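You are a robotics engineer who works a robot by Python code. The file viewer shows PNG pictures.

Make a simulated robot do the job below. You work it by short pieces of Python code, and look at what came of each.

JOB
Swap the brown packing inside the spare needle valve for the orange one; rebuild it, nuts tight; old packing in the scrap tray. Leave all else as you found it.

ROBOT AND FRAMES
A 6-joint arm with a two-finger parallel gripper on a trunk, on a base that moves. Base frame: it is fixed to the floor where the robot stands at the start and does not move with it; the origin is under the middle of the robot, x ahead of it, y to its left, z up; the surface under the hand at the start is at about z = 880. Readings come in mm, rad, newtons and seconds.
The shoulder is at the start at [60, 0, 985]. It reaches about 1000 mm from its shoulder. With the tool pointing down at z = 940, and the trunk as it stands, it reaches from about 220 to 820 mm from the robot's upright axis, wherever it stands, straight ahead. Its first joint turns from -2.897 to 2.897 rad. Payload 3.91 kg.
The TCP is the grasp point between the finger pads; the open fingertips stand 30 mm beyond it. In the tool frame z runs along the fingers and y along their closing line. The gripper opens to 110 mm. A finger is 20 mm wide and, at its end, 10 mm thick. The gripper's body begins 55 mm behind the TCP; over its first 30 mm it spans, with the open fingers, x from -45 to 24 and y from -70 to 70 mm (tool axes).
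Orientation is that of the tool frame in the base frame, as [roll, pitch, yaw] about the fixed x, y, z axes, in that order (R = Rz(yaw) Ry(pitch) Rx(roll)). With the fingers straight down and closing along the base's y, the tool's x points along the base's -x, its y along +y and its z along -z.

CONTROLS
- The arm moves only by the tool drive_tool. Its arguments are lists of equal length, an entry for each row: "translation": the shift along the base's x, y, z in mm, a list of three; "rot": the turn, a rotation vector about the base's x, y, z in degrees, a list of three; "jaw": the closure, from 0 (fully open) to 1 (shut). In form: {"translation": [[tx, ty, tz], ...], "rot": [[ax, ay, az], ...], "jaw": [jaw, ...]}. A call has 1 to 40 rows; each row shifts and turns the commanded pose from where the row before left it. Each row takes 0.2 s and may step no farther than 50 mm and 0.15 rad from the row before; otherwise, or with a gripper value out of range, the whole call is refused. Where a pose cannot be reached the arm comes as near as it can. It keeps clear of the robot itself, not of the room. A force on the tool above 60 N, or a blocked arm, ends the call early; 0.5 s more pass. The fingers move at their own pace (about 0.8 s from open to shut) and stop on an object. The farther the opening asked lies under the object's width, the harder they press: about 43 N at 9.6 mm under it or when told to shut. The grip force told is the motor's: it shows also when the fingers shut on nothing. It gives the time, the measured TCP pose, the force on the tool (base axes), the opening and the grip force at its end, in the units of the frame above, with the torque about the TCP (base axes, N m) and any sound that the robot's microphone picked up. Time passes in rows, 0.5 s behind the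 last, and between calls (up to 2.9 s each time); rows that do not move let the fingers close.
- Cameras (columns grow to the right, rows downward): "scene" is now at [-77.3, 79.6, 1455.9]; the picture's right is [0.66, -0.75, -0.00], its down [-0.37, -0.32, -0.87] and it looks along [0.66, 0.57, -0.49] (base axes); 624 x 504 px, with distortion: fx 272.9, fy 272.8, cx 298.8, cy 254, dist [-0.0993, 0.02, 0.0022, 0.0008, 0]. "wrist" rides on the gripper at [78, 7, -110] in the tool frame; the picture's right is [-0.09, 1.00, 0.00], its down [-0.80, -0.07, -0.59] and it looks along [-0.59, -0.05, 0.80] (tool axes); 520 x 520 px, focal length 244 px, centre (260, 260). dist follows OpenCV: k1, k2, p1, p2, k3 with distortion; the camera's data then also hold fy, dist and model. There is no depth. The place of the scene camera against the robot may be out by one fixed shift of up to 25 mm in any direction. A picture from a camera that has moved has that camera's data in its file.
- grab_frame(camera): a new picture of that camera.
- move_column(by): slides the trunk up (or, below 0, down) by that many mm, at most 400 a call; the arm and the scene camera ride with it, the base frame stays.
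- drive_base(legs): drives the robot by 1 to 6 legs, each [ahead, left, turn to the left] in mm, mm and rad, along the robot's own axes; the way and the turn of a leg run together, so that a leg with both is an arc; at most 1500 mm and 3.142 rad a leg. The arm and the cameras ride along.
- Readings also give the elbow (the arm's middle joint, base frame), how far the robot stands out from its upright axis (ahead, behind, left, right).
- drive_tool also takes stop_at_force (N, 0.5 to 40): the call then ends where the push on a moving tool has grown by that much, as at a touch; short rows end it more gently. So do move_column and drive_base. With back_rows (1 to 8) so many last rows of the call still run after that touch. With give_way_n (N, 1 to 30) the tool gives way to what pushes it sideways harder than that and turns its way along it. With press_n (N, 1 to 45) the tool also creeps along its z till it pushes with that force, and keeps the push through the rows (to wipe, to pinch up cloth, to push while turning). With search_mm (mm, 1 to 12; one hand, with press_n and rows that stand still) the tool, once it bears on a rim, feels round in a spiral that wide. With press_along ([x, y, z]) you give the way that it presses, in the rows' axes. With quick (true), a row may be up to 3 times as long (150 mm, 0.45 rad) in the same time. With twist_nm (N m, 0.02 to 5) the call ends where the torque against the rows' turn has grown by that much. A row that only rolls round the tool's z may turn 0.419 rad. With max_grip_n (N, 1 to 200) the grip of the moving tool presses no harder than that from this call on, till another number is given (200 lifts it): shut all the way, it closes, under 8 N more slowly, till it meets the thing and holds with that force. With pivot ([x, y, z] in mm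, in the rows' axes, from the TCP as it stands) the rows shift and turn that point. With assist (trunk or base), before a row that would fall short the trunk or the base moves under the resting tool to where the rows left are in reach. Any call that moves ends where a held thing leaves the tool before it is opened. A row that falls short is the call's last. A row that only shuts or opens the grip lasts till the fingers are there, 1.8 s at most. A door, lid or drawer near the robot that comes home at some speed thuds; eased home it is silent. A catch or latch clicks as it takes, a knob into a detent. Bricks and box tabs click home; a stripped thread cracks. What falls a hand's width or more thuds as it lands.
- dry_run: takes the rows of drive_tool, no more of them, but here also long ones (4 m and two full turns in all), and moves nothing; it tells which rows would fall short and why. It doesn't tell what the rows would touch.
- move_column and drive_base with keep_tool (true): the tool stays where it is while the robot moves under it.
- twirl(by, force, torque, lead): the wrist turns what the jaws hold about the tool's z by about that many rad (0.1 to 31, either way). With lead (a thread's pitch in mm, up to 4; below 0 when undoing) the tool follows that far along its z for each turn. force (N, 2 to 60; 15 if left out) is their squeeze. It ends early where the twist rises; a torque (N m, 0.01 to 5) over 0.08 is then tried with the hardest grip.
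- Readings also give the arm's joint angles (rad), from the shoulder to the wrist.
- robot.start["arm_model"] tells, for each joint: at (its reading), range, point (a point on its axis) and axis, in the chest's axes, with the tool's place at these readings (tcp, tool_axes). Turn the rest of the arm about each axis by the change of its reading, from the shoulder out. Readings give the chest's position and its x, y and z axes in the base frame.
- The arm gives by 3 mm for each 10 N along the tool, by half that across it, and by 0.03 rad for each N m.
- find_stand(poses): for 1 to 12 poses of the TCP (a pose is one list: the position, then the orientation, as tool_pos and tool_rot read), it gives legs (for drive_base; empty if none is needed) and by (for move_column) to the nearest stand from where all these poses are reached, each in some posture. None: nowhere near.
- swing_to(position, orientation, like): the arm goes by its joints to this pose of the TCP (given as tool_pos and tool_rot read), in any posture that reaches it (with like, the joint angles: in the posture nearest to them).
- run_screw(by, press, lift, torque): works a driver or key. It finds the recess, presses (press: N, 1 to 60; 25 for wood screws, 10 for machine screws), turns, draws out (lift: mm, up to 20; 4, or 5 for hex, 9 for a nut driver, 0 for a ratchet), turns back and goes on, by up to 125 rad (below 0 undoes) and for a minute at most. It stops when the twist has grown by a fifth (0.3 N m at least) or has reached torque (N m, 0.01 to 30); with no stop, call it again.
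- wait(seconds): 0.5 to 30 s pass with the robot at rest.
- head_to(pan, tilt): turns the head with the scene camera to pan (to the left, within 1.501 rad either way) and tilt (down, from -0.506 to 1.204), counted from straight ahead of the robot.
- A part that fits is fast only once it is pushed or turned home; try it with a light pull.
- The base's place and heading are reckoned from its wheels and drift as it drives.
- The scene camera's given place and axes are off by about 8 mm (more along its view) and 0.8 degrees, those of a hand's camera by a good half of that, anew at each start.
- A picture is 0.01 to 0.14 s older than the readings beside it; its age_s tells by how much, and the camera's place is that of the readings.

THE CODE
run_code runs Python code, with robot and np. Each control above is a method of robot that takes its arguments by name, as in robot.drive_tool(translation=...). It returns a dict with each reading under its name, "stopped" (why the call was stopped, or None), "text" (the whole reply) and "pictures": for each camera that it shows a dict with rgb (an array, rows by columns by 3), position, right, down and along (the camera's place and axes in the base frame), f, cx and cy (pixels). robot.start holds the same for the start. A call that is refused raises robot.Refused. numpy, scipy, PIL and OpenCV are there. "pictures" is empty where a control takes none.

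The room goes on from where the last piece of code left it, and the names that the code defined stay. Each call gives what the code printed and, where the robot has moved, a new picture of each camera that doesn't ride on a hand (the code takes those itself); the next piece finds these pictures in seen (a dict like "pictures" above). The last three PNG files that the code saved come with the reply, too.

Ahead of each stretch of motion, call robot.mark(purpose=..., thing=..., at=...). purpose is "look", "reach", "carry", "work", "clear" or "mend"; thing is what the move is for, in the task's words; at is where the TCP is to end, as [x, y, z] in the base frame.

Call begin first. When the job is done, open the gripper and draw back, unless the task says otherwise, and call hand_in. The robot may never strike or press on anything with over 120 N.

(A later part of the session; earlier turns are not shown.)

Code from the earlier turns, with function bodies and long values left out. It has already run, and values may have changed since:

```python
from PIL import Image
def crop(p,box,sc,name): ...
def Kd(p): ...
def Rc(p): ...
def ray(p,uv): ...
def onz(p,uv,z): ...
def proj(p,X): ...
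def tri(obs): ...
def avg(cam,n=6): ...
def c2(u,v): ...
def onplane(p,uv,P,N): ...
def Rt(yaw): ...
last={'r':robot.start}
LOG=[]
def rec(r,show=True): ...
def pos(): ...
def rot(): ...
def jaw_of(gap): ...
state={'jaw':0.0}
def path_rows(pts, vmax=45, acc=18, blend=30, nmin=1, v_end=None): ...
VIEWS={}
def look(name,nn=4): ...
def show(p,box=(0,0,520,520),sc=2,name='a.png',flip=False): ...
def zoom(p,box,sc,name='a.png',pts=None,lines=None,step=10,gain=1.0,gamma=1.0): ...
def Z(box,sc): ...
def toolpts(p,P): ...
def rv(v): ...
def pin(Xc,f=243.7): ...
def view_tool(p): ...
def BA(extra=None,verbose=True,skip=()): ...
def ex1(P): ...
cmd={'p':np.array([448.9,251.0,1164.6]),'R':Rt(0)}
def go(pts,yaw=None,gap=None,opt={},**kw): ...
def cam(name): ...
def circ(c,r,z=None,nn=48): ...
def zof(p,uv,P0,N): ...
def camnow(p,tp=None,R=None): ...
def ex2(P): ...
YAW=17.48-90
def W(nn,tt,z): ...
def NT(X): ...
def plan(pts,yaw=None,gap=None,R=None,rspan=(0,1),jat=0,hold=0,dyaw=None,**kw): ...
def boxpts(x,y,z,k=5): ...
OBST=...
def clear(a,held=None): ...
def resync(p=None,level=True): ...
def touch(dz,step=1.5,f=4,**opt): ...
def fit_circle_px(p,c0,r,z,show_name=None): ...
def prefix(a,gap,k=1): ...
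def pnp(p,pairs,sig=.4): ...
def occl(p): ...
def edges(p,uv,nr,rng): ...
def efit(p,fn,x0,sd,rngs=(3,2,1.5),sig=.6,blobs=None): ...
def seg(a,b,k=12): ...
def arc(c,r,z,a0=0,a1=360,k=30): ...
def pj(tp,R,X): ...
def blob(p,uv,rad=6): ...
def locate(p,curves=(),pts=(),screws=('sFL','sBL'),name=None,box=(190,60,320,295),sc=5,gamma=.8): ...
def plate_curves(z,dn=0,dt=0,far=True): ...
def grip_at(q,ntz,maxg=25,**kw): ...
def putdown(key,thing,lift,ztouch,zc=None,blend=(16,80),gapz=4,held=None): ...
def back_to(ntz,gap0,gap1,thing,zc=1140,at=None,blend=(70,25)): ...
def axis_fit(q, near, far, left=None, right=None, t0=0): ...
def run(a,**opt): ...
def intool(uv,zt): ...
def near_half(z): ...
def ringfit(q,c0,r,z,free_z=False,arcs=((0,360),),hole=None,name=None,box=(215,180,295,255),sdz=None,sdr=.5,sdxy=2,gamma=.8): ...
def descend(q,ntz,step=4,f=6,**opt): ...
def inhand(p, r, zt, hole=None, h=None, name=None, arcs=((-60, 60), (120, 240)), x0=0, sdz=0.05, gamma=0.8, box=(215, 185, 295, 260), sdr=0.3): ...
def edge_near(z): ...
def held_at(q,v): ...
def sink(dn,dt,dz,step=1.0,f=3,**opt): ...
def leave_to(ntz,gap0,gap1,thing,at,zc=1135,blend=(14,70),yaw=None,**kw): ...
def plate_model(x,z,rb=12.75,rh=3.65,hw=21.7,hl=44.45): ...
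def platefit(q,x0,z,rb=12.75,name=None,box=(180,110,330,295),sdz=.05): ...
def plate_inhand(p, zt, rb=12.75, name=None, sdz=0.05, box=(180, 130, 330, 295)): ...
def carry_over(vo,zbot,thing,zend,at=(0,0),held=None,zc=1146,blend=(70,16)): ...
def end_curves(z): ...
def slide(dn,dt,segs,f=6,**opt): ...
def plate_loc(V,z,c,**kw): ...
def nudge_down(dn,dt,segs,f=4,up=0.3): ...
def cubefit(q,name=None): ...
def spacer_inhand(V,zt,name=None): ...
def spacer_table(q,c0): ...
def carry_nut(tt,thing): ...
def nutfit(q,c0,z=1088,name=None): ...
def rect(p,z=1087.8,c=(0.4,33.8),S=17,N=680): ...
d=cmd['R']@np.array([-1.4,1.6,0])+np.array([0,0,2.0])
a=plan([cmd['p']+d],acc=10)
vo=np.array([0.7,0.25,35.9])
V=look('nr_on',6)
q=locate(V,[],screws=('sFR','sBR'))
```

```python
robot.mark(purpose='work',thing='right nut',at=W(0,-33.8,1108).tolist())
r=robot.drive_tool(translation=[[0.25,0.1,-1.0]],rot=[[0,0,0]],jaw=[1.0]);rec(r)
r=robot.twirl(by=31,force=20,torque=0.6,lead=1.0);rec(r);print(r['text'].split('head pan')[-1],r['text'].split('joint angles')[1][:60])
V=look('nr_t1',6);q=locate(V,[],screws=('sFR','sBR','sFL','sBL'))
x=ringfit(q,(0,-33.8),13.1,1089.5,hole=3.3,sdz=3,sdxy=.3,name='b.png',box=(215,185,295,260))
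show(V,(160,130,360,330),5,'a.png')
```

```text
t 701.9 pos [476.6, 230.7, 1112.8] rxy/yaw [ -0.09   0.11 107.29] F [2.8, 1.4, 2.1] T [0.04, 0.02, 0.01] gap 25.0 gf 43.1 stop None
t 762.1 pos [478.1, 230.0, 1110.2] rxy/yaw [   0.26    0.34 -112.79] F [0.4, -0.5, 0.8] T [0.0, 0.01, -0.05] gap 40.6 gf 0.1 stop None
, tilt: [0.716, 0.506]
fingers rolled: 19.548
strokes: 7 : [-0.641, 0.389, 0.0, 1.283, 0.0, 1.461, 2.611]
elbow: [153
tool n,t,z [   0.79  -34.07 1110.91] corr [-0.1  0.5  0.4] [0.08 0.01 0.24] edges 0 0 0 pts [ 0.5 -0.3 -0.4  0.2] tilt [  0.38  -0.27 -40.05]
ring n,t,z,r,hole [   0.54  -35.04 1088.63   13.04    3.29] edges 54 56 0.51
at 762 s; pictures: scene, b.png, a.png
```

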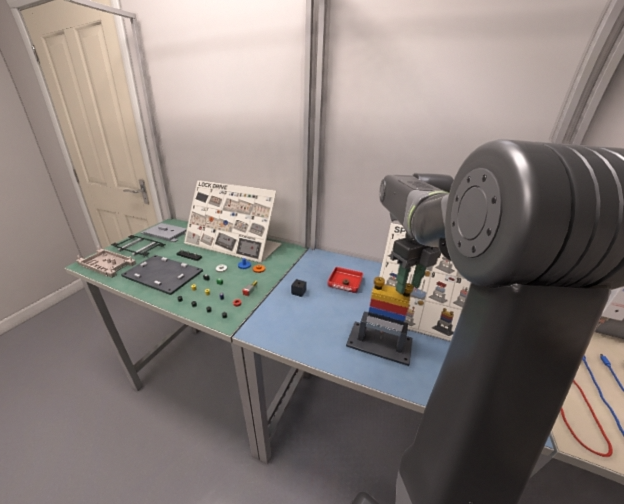

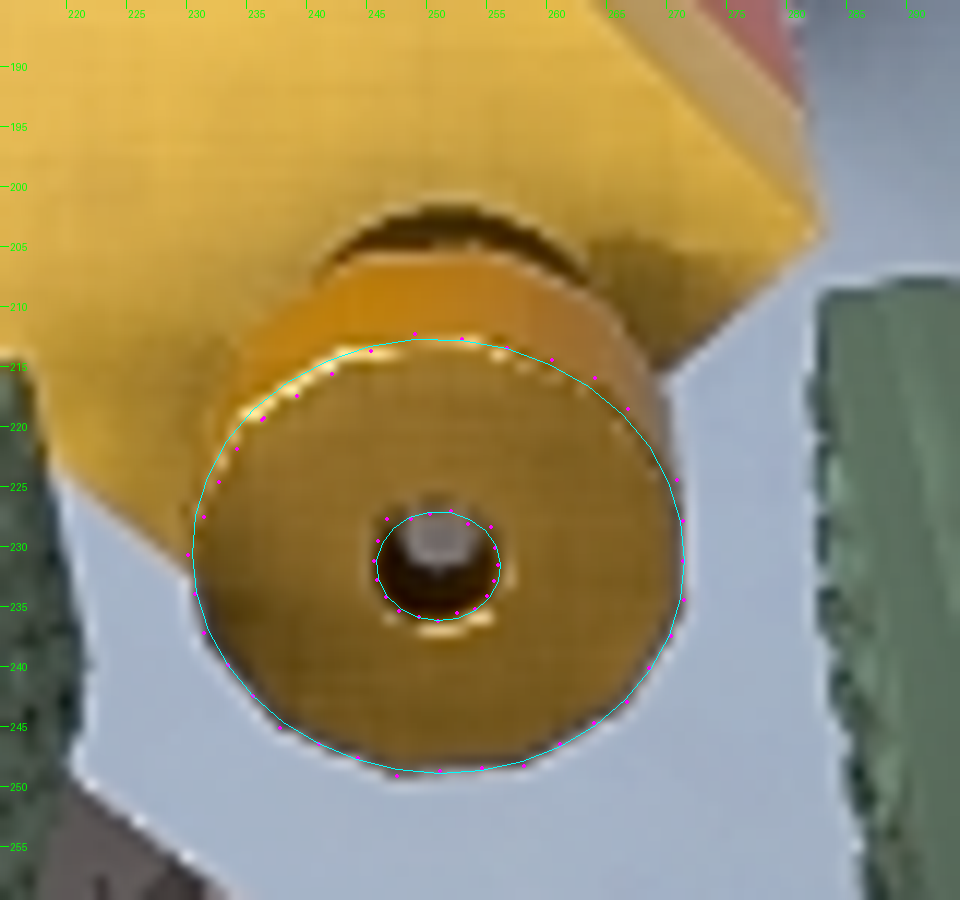

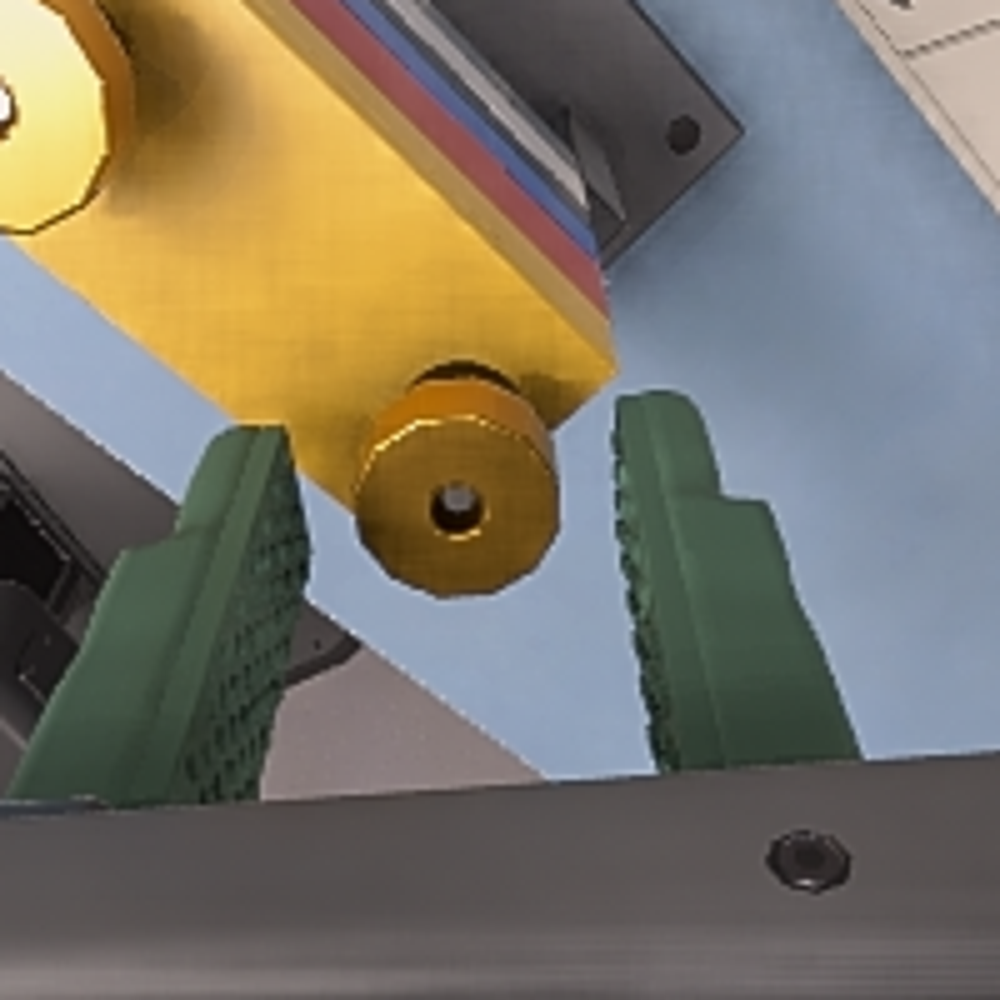

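```python
r=robot.twirl(by=20,force=20,torque=0.6,lead=1.0);rec(r);print(r['text'].split('head pan')[-1],r['text'].split('joint angles')[1][:60])
V=look('nr_t2',8);q=locate(V,[],screws=('sFR','sBR','sFL','sBL'))
x=ringfit(q,(0,-33.8),13.1,1088,hole=3.3,sdz=3,sdxy=.3,name='b.png',box=(215,185,295,260))
xr0=nutfit(q,W(0,-33.8,0)[:2],z=1087.8)
show(V,(160,130,360,330),5,'a.png')
```

```text
t 796.5 pos [478.6, 230.3, 1109.4] rxy/yaw [  0.15   0.06 -90.27] F [-0.4, -0.2, -0.4] T [0.01, 0.0, -0.03] gap 40.1 gf 0.1 stop it turns too hard, or the strokes slip, at about 0.37 N m
, tilt: [0.716, 0.506]
fingers rolled: 5.585
strokes: 4
stopped: it turns too hard, or the strokes slip, at about 0.37 N m : [-0.641, 0.393, 0.0, 1.281, -0.002, 1.464, 2.217]
elbow: [
tool n,t,z [   0.23  -34.18 1109.81] corr [-0.7  0.1  0.4] [0.01 0.08 0.13] edges 0 0 0 pts [ 0.5 -0.  -0.2 -0.2 -0.3  0.2] tilt [  0.02  -0.14 -17.61]
ring n,t,z,r,hole [   0.69  -33.95 1088.94   13.04    3.06] edges 54 56 0.56
nut centre [   0.48  -34.6  1087.8 ] R 13.36 facet angle 16.7 +- 1.8 81 0.47
at 797 s; pictures: scene, b.png, a.png
```

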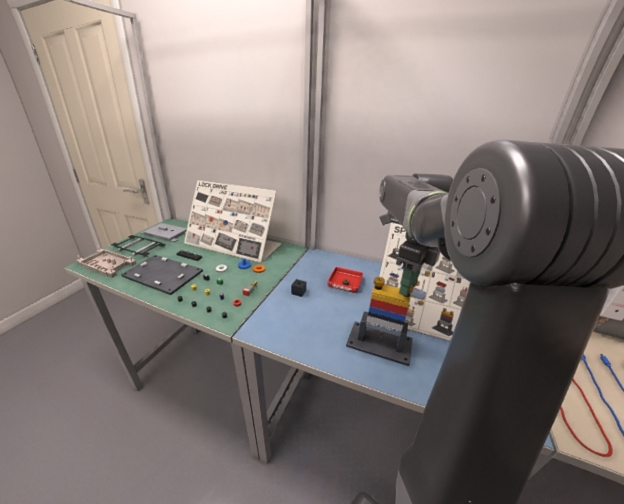

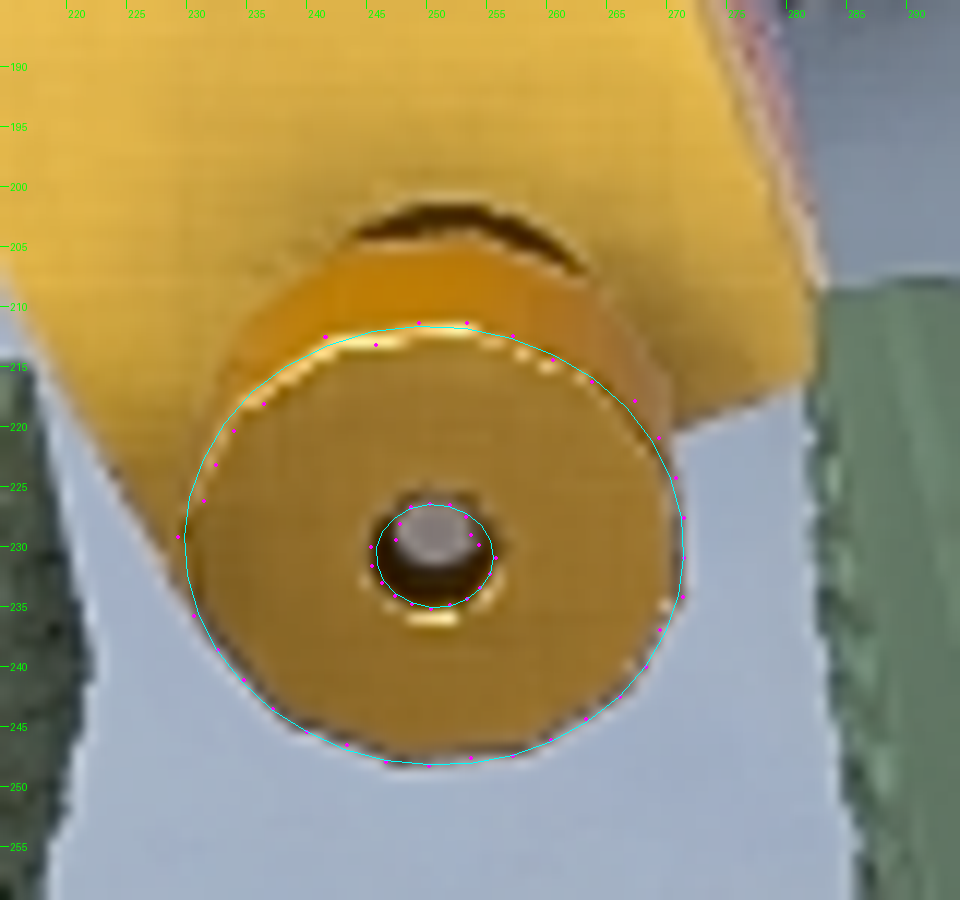

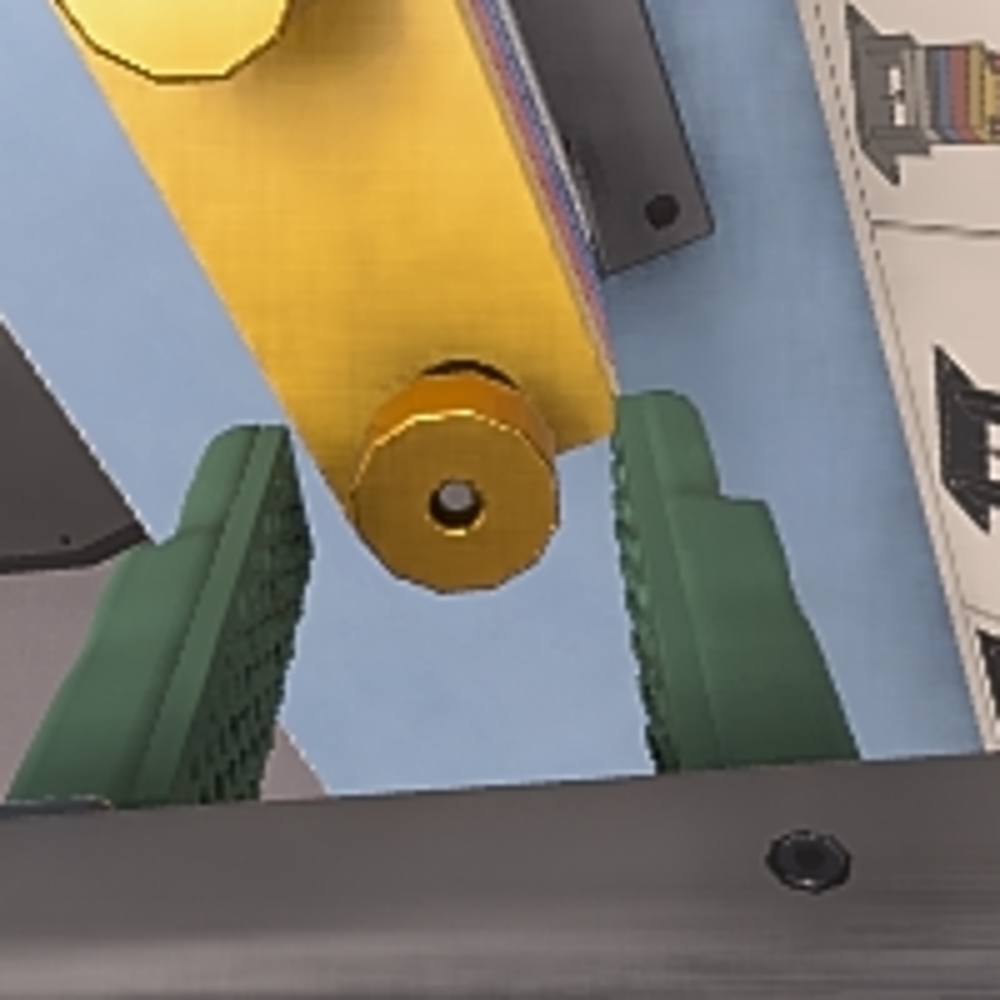

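```python
resync(V,level=False);state['jaw']=jaw_of(40)
robot.mark(purpose='work',thing='right nut',at=cmd['p'].tolist())
a=dict(translation=[[0,0,0]]*6,rot=[[0,0,0]]+[[0,0,-4.]]*5,jaw=[1.0]*6)
r=robot.drive_tool(**a,twist_nm=0.55);rec(r);print(r['text'].split('head pan')[-1]);state['jaw']=1.0
V=look('nr_chk',8);q=locate(V,[],screws=('sFR','sBR','sFL','sBL'));x1=nutfit(q,W(0,-33.8,0)[:2],z=1087.8,name='b.png')
xl=nutfit(q,W(0,33.8,0)[:2],z=1087.8)
show(V,(120,60,380,320),4,'a.png')
```

```text
t 800.3 pos [477.0, 229.1, 1108.1] rxy/yaw [  -0.03    0.   -109.58] F [2.5, 1.3, 0.3] T [-0.1, -0.16, 0.32] gap 25.3 gf 42.9 stop None
, tilt: [0.716, 0.506]
tool n,t,z [  -0.11  -35.36 1108.39] corr [ 0.4  0.5 -0.2] [ 0.07 -0.08  0.31] edges 0 0 0 pts [-0.  -0.1  0.8  0.6 -0.7 -0.5] tilt [  0.04  -0.11 -36.8 ]
nut centre [   0.5  -35.  1087.8] R 13.34 facet angle 27.8 +- 2.0 54 0.35
nut centre [   0.03   32.6  1087.8 ] R 12.87 facet angle 12.2 +- 1.1 80 0.27
at 800 s; pictures: scene, b.png, a.png
```

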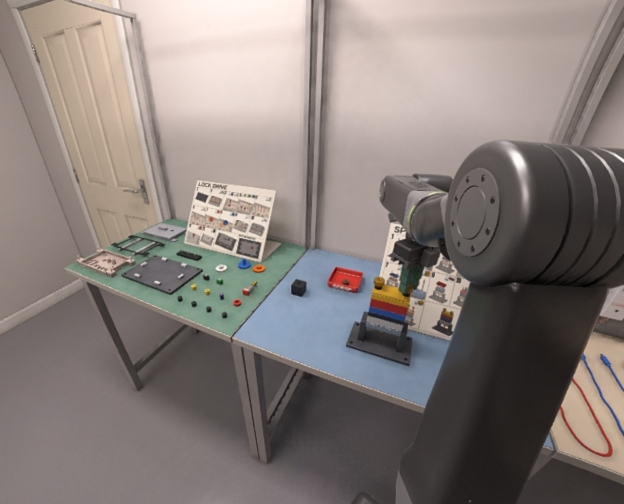

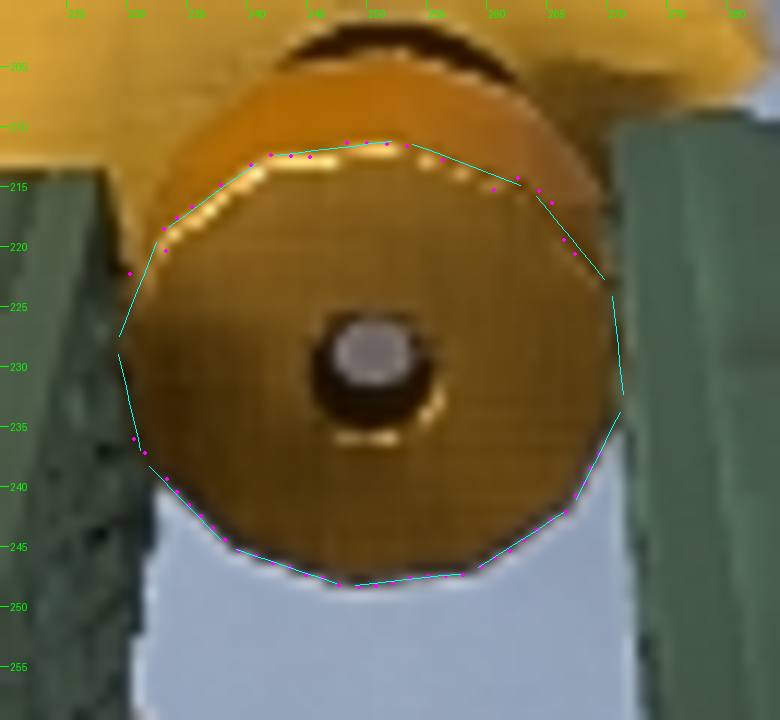

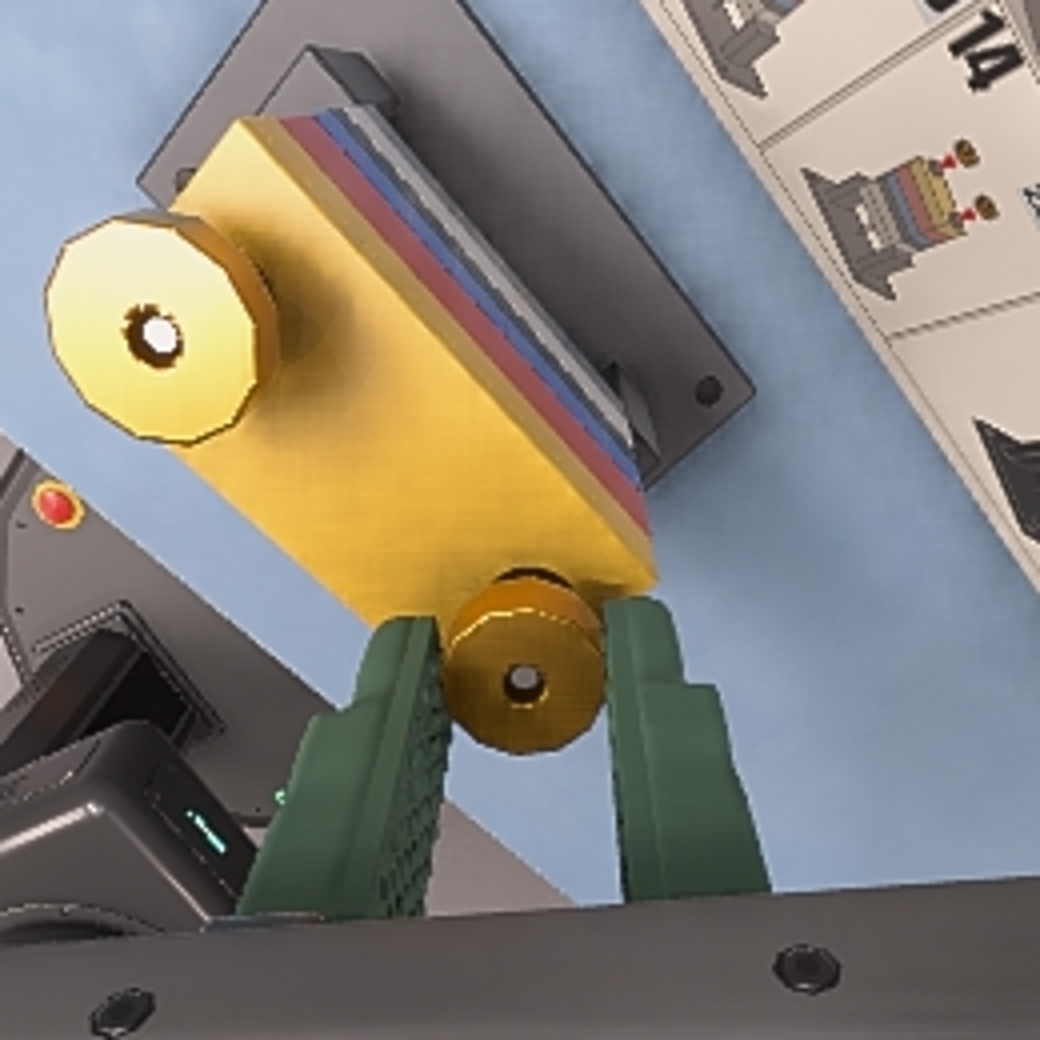

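```python
for k,v in list(VIEWS.items())[:14]:
    if 'tp' in v: print(k,NT(v['tp']).round(1),np.degrees(np.arctan2(-v['tR'][1,0],-v['tR'][0,0])).round(1))
    else: print(k)
for r in LOG[:14]: print(r['t'],NT(r['tool_pos']).round(1),r['contact_force'],r['torque'],r['finger_gap'],r['finger_force'],r['stopped'])
import linecache
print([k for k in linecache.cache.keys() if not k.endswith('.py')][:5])
```

```text
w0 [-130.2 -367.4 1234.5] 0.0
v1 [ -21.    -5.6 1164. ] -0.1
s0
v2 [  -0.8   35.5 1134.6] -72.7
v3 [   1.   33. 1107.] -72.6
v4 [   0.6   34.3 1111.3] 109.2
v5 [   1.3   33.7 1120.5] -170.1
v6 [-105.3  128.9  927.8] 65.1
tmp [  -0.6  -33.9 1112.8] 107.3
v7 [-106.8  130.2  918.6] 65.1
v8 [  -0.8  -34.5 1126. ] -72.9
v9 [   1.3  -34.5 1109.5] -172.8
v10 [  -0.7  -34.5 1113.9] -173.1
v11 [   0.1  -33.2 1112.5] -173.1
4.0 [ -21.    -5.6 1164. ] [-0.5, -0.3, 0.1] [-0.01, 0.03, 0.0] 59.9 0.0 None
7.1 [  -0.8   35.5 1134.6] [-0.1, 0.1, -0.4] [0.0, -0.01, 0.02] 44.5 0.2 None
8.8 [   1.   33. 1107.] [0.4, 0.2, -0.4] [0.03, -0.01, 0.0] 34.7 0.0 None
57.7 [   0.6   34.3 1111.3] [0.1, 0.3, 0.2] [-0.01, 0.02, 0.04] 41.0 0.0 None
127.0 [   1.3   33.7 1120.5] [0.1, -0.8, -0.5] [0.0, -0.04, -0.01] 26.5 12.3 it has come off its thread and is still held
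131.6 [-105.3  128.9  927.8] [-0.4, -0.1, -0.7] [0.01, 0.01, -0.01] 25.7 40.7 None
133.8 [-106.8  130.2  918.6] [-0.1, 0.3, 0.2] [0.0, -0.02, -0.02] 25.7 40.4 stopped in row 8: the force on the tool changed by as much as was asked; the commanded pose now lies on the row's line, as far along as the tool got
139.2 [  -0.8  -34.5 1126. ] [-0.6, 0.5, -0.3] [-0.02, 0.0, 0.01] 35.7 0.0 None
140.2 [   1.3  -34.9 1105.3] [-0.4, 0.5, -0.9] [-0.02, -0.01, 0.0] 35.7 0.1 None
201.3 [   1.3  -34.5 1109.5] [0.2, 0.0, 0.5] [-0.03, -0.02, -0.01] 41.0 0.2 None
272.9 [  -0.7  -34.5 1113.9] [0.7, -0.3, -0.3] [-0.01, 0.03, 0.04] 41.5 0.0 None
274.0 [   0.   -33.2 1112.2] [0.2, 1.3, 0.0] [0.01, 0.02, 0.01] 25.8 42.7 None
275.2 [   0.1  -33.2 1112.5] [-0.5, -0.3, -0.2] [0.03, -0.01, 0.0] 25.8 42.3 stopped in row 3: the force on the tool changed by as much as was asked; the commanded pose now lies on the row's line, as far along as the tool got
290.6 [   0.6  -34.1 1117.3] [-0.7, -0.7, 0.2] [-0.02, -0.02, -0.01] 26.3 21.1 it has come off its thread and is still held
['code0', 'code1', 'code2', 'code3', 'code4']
at 800 s; pictures: none, as the robot has not moved
```

```python
keys=['v3','nl_end','nl_chk','nr_t1','nr_t2','nr_chk']
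ims=[]
for k in keys:
    p=VIEWS[k];ims.append(Image.fromarray(p['rgb']).crop((236,196,266,246)).resize((30*9,50*9),Image.BICUBIC))
im=Image.new('RGB',(270*6,450));[im.paste(a,(270*i,0)) for i,a in enumerate(ims)];im.save('a.png')
for k in keys:
    g=VIEWS[k]['rgb'].astype(float)
    print(k,NT(VIEWS[k]['tp']).round(1))
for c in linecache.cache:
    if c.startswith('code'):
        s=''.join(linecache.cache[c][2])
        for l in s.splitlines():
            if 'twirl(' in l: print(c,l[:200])
```

```text
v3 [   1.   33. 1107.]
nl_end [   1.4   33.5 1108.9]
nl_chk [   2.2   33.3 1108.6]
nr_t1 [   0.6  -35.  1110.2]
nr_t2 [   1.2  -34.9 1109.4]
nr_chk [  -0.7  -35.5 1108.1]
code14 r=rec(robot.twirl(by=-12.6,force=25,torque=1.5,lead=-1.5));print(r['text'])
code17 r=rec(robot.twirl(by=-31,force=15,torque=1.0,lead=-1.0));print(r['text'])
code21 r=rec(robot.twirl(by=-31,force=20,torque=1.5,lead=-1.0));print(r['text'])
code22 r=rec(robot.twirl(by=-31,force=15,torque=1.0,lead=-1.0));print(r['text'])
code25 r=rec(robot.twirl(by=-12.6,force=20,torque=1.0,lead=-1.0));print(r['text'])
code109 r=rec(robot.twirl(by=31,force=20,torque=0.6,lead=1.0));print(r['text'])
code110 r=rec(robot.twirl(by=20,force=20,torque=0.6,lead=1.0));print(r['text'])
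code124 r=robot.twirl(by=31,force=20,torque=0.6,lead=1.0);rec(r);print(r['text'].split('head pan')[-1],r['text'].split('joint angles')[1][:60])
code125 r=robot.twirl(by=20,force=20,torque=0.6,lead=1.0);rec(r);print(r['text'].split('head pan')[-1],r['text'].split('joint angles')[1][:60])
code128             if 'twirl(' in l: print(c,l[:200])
at 800 s; pictures: a.png
```

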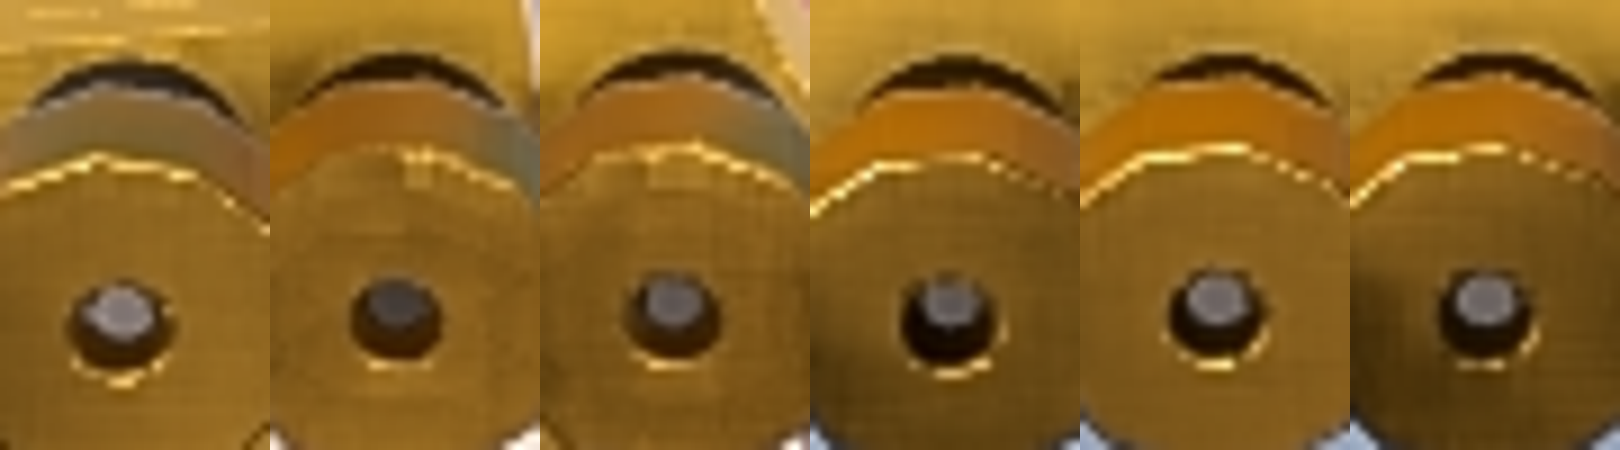

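```python
print(last['r']['text'].split('joint angles')[1][:160])
a=dict(translation=[[0,0,0]]*5,rot=[[0,0,-3.2]]*5,jaw=[1.0]*5)
print(robot.dry_run(**a)['text'])
r=robot.drive_tool(**a,twist_nm=0.25);rec(r);print(r['text'].split('joint angles')[1])
V=look('nr_chk2',8);q=locate(V,[],screws=('sFR','sBR','sFL','sBL'));x1=nutfit(q,W(0,-33.8,0)[:2],z=1087.8,name='b.png')
xl=nutfit(q,W(0,33.8,0)[:2],z=1087.8)
```

```text
: [-0.641, 0.393, 0.0, 1.283, 0.0, 1.466, 2.555]
elbow: [154.9, 73.7, 1398.1]
joints allow a turn about the tool's z of: [0.349, -5.585]
trunk travel left (down
every row is in reach
t 802.2 pos [477.0, 230.8, 1108.3] rxy/yaw [   0.49   -0.23 -125.8 ] F [3.1, -2.7, -0.1] T [-0.02, 0.03, 0.36] gap 25.7 gf 42.5 stop None
: [-0.644, 0.394, 0.0, 1.283, -0.009, 1.466, 2.841]
elbow: [154.9, 73.7, 1398.1]
joints allow a turn about the tool's z of: [0.0, -5.76]
trunk travel left (down, up): [-400.0, 140.0]
robot x, y, heading: [0.0, 0.5, 0.005]
stands out: [553.0, 280.0, 334.0, 280.0]
chest position: [0.3, 0.5, 984.1]
chest axes: [[1.0, 0.0, -0.001], [0.0, 1.0, -0.0006], [0.001, 0.0006, 1.0]]
head pan, tilt: [0.716, 0.506]
tool n,t,z [   0.27  -33.51 1108.86] corr [0.4 0.4 0.2] [ 0.06 -0.04  0.21] edges 0 0 0 pts [ 0.3 -0.4 -0.3  0.3] tilt [ -0.26  -0.49 -53.08]
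nut centre [   0.02  -34.43 1087.8 ] R 13.11 facet angle 21.3 +- 1.9 68 0.44
nut centre [   0.11   33.68 1087.8 ] R 12.95 facet angle 12.1 +- 1.3 80 0.29
at 802 s; pictures: scene, b.png
```

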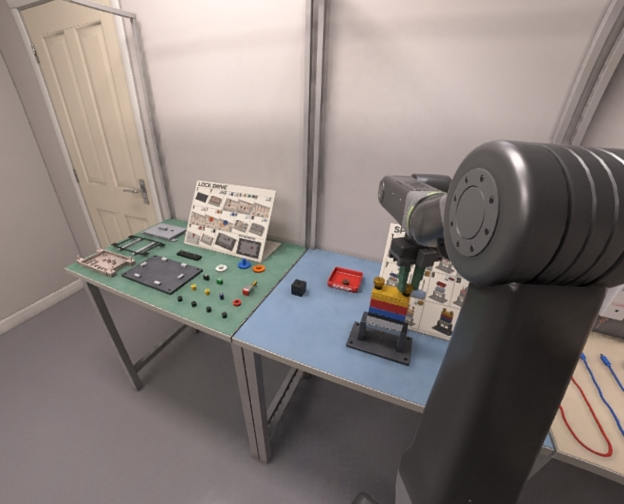

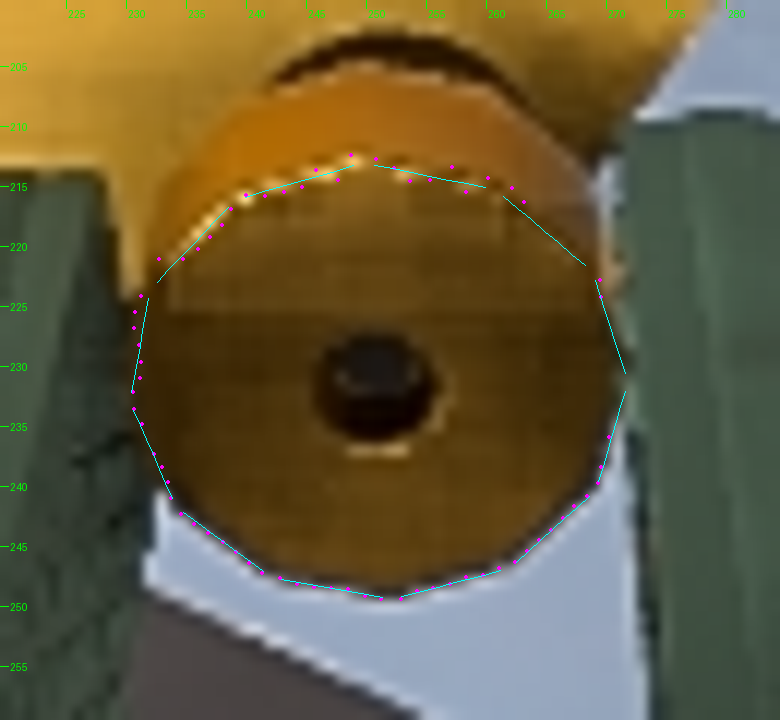

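```python
resync(V,level=False);h=NT(cmd['p']);state['jaw']=jaw_of(42)
OBST['nutR']=((-13.5,13.5),(-47.3,-20.3),(1063,1088))
goal=W(-75,-25,1215)
a=prefix(plan([W(h[0],h[1],1160),goal],yaw=YAW,gap=110,jat=.4,blend=[25],rspan=(.15,1),hold=2),42);clear(a)
robot.mark(purpose='clear',thing='needle valve',at=goal.tolist())
r=run(a)
V=look('final',8);show(V,sc=2,name='a.png')
S=avg('scene',8);crop(S,(270,220,470,390),5,'b.png')
```

```text
rows 13 near: {('fing', 'stac'): (14.3, 0), ('fing', 'stuR'): (16.7, 0), ('fing', 'nutL'): (21.9, 1), ('fing', 'nutR'): (3.1, 0)}
t 805.5 pos [403.5, 214.2, 1214.9] rxy/yaw [ -0.21   0.52 -72.97] F [0.2, 0.8, 0.2] T [0.02, -0.05, 0.02] gap 109.9 gf 0.1 stop None
   cmd [ 403.   216.8 1215. ] meas-cmd [ 0.5 -2.6 -0.1] [ 0.43  0.35 -0.45]
at 806 s; pictures: scene, a.png, b.png
```

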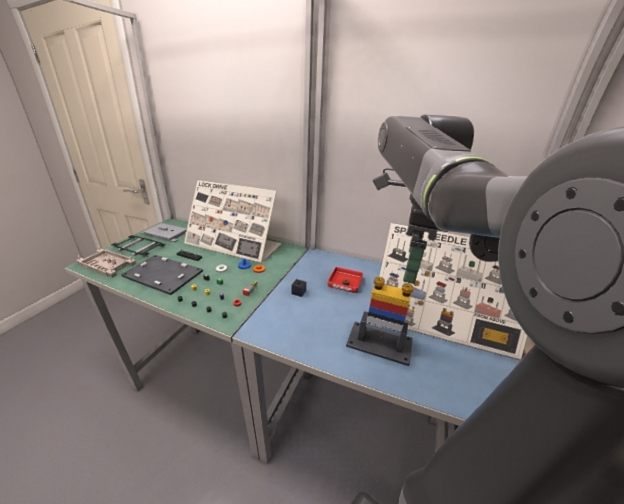

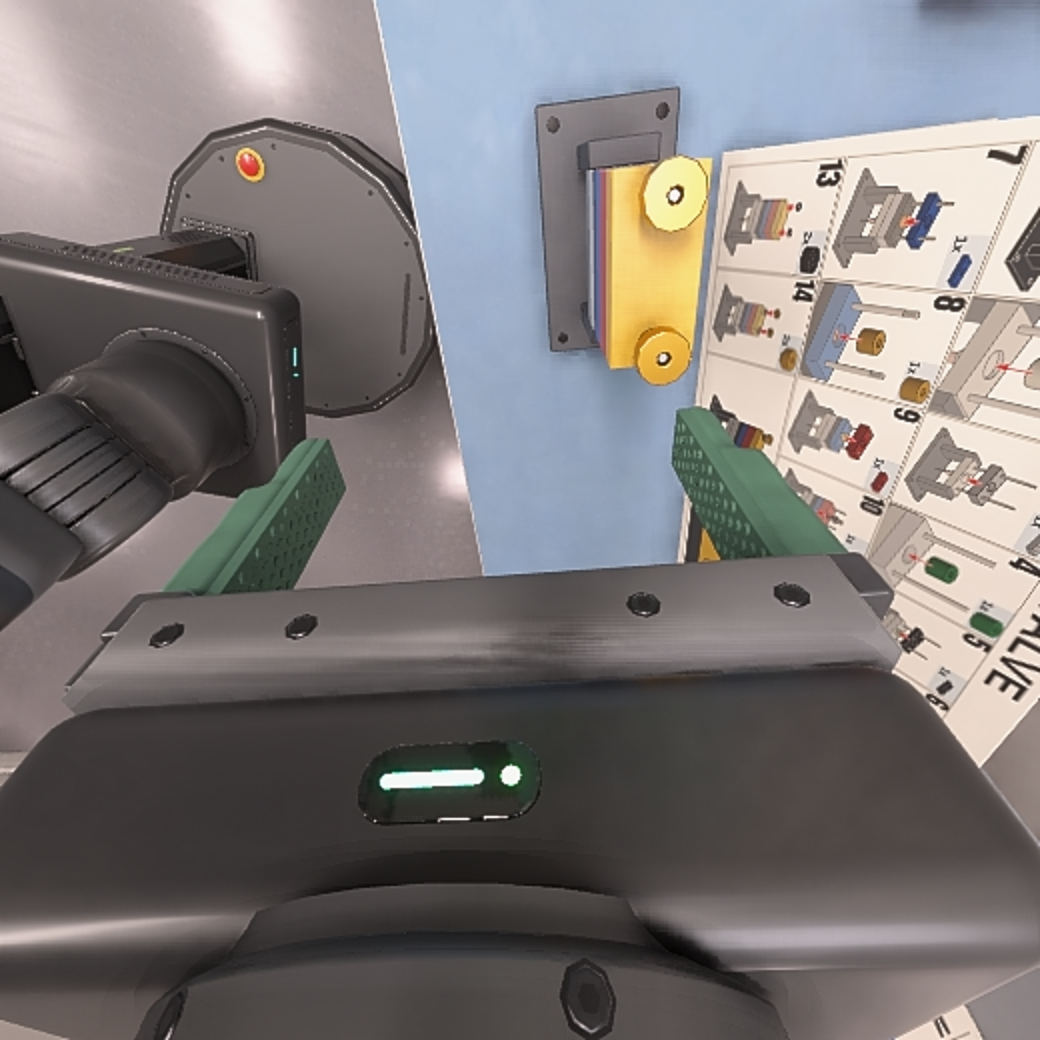

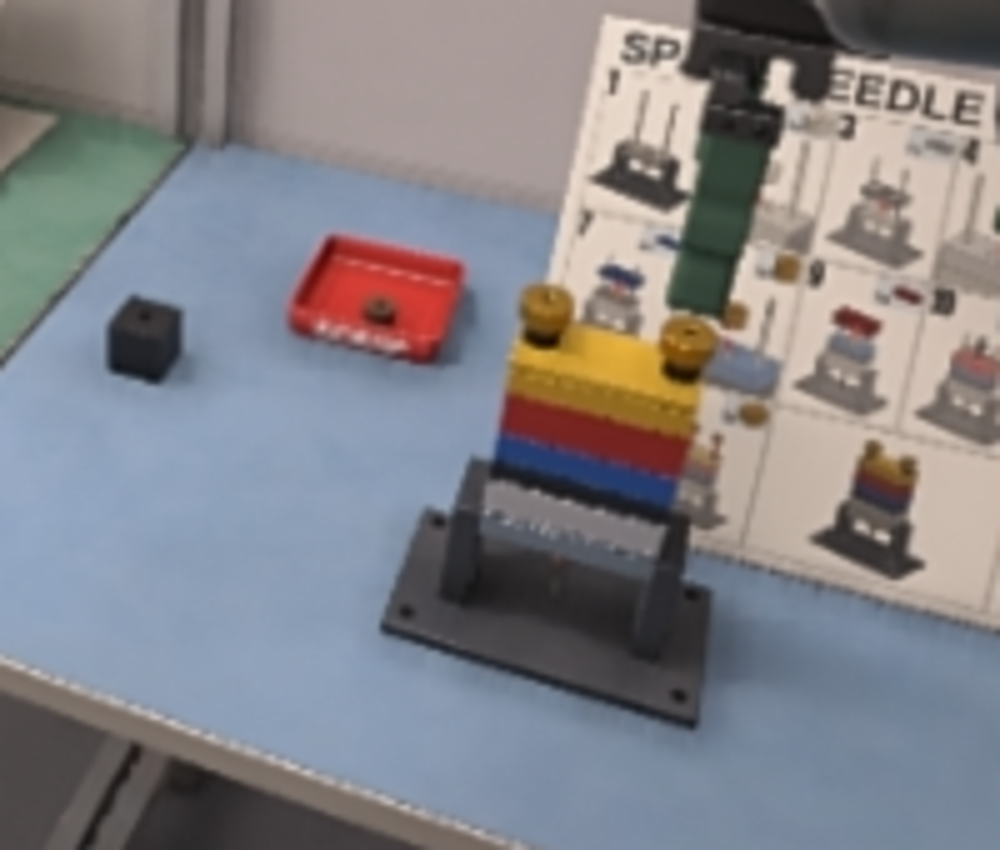

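```python
S0=robot.start['pictures']['scene']
box=(50,160,560,440)
ims=[Image.fromarray(p['rgb']).crop(box).resize((1275,700),Image.BICUBIC) for p in (S0,S)]
im=Image.new('RGB',(1275,1400));im.paste(ims[0],(0,0));im.paste(ims[1],(0,700));im.save('a.png')
box=(330,260,430,375)
ims=[Image.fromarray(p['rgb']).crop(box).resize((700,805),Image.BICUBIC) for p in (VIEWS.get('s0',S0),S)]
im=Image.new('RGB',(1400,805));im.paste(ims[0],(0,0));im.paste(ims[1],(700,0));im.save('b.png')
q=locate(V,[],screws=('sFR','sBR','sFL','sBL'))
for tt in (33.8,-33.8): ringfit(q,(0,tt),13.0,1088,sdz=3,sdxy=.2)
```

```text
tool n,t,z [ -75.25  -26.49 1214.09] corr [ 0.   0.7 -1.3] [0.08 0.08 0.24] edges 0 0 0 pts [ 0.5  0.3 -0.  -1.1 -0.2 -0.1 -0.2  0.4] tilt [ 0.53  0.4  -0.15]
ring n,t,z,r,hole [   0.02   34.06 1087.24   12.53    1.  ] edges 35 36 0.27
ring n,t,z,r,hole [   0.98  -33.51 1086.56   13.06    1.  ] edges 36 36 0.32
at 806 s; pictures: a.png, b.png
```

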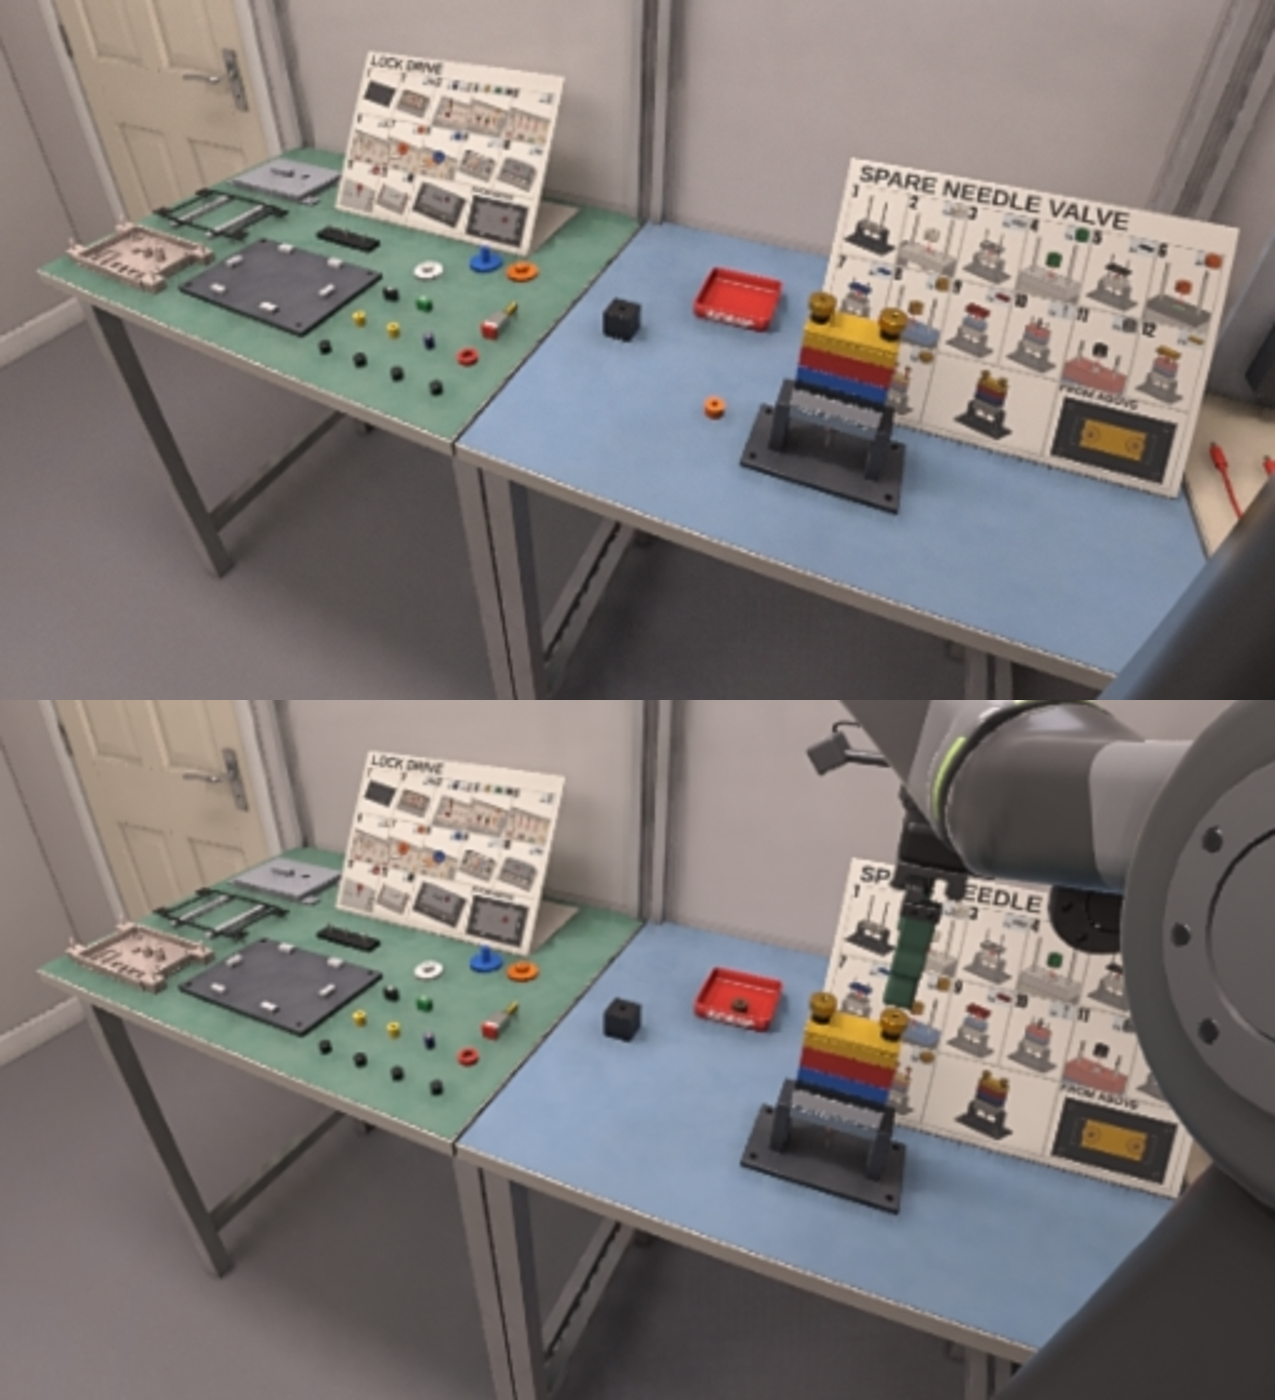

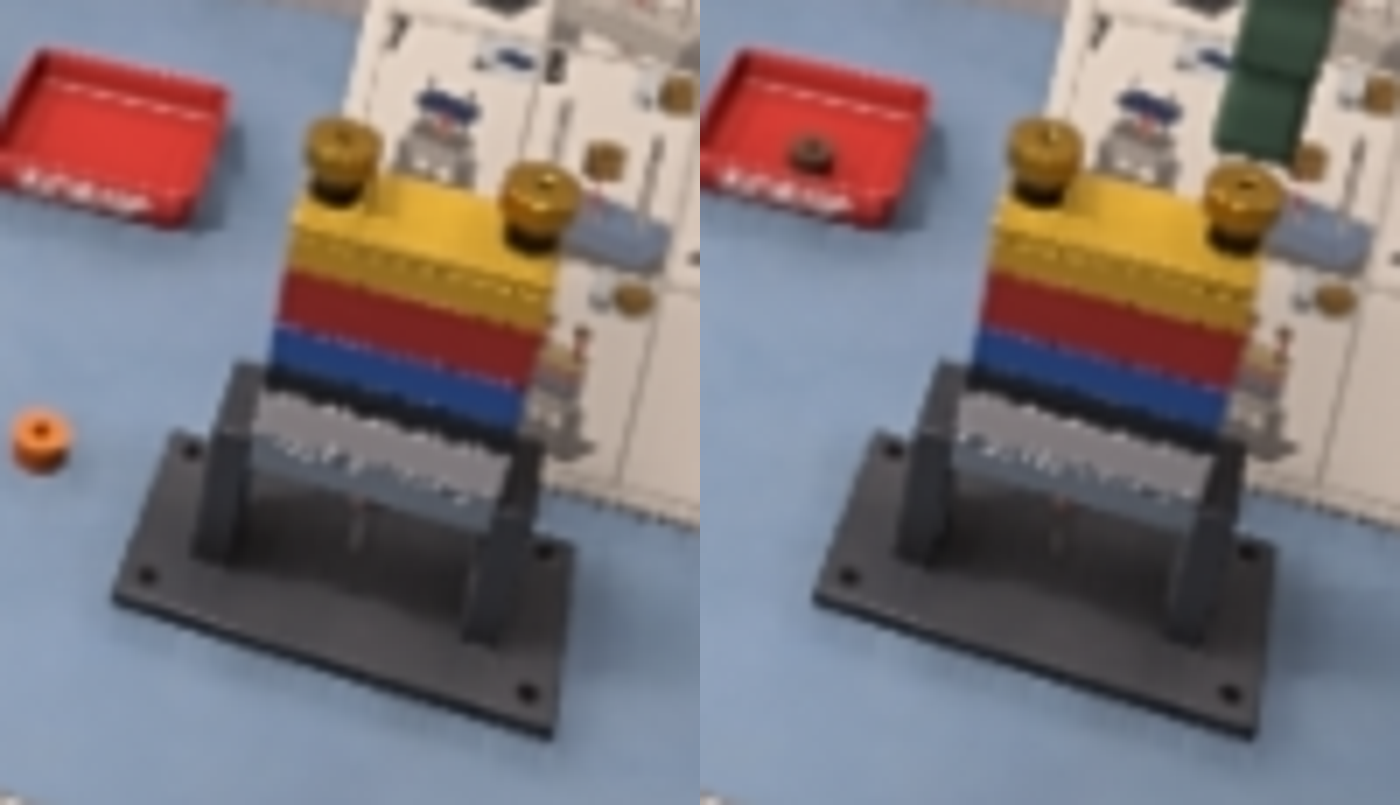

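Request:
hand_in()

```text
Handed in.
```

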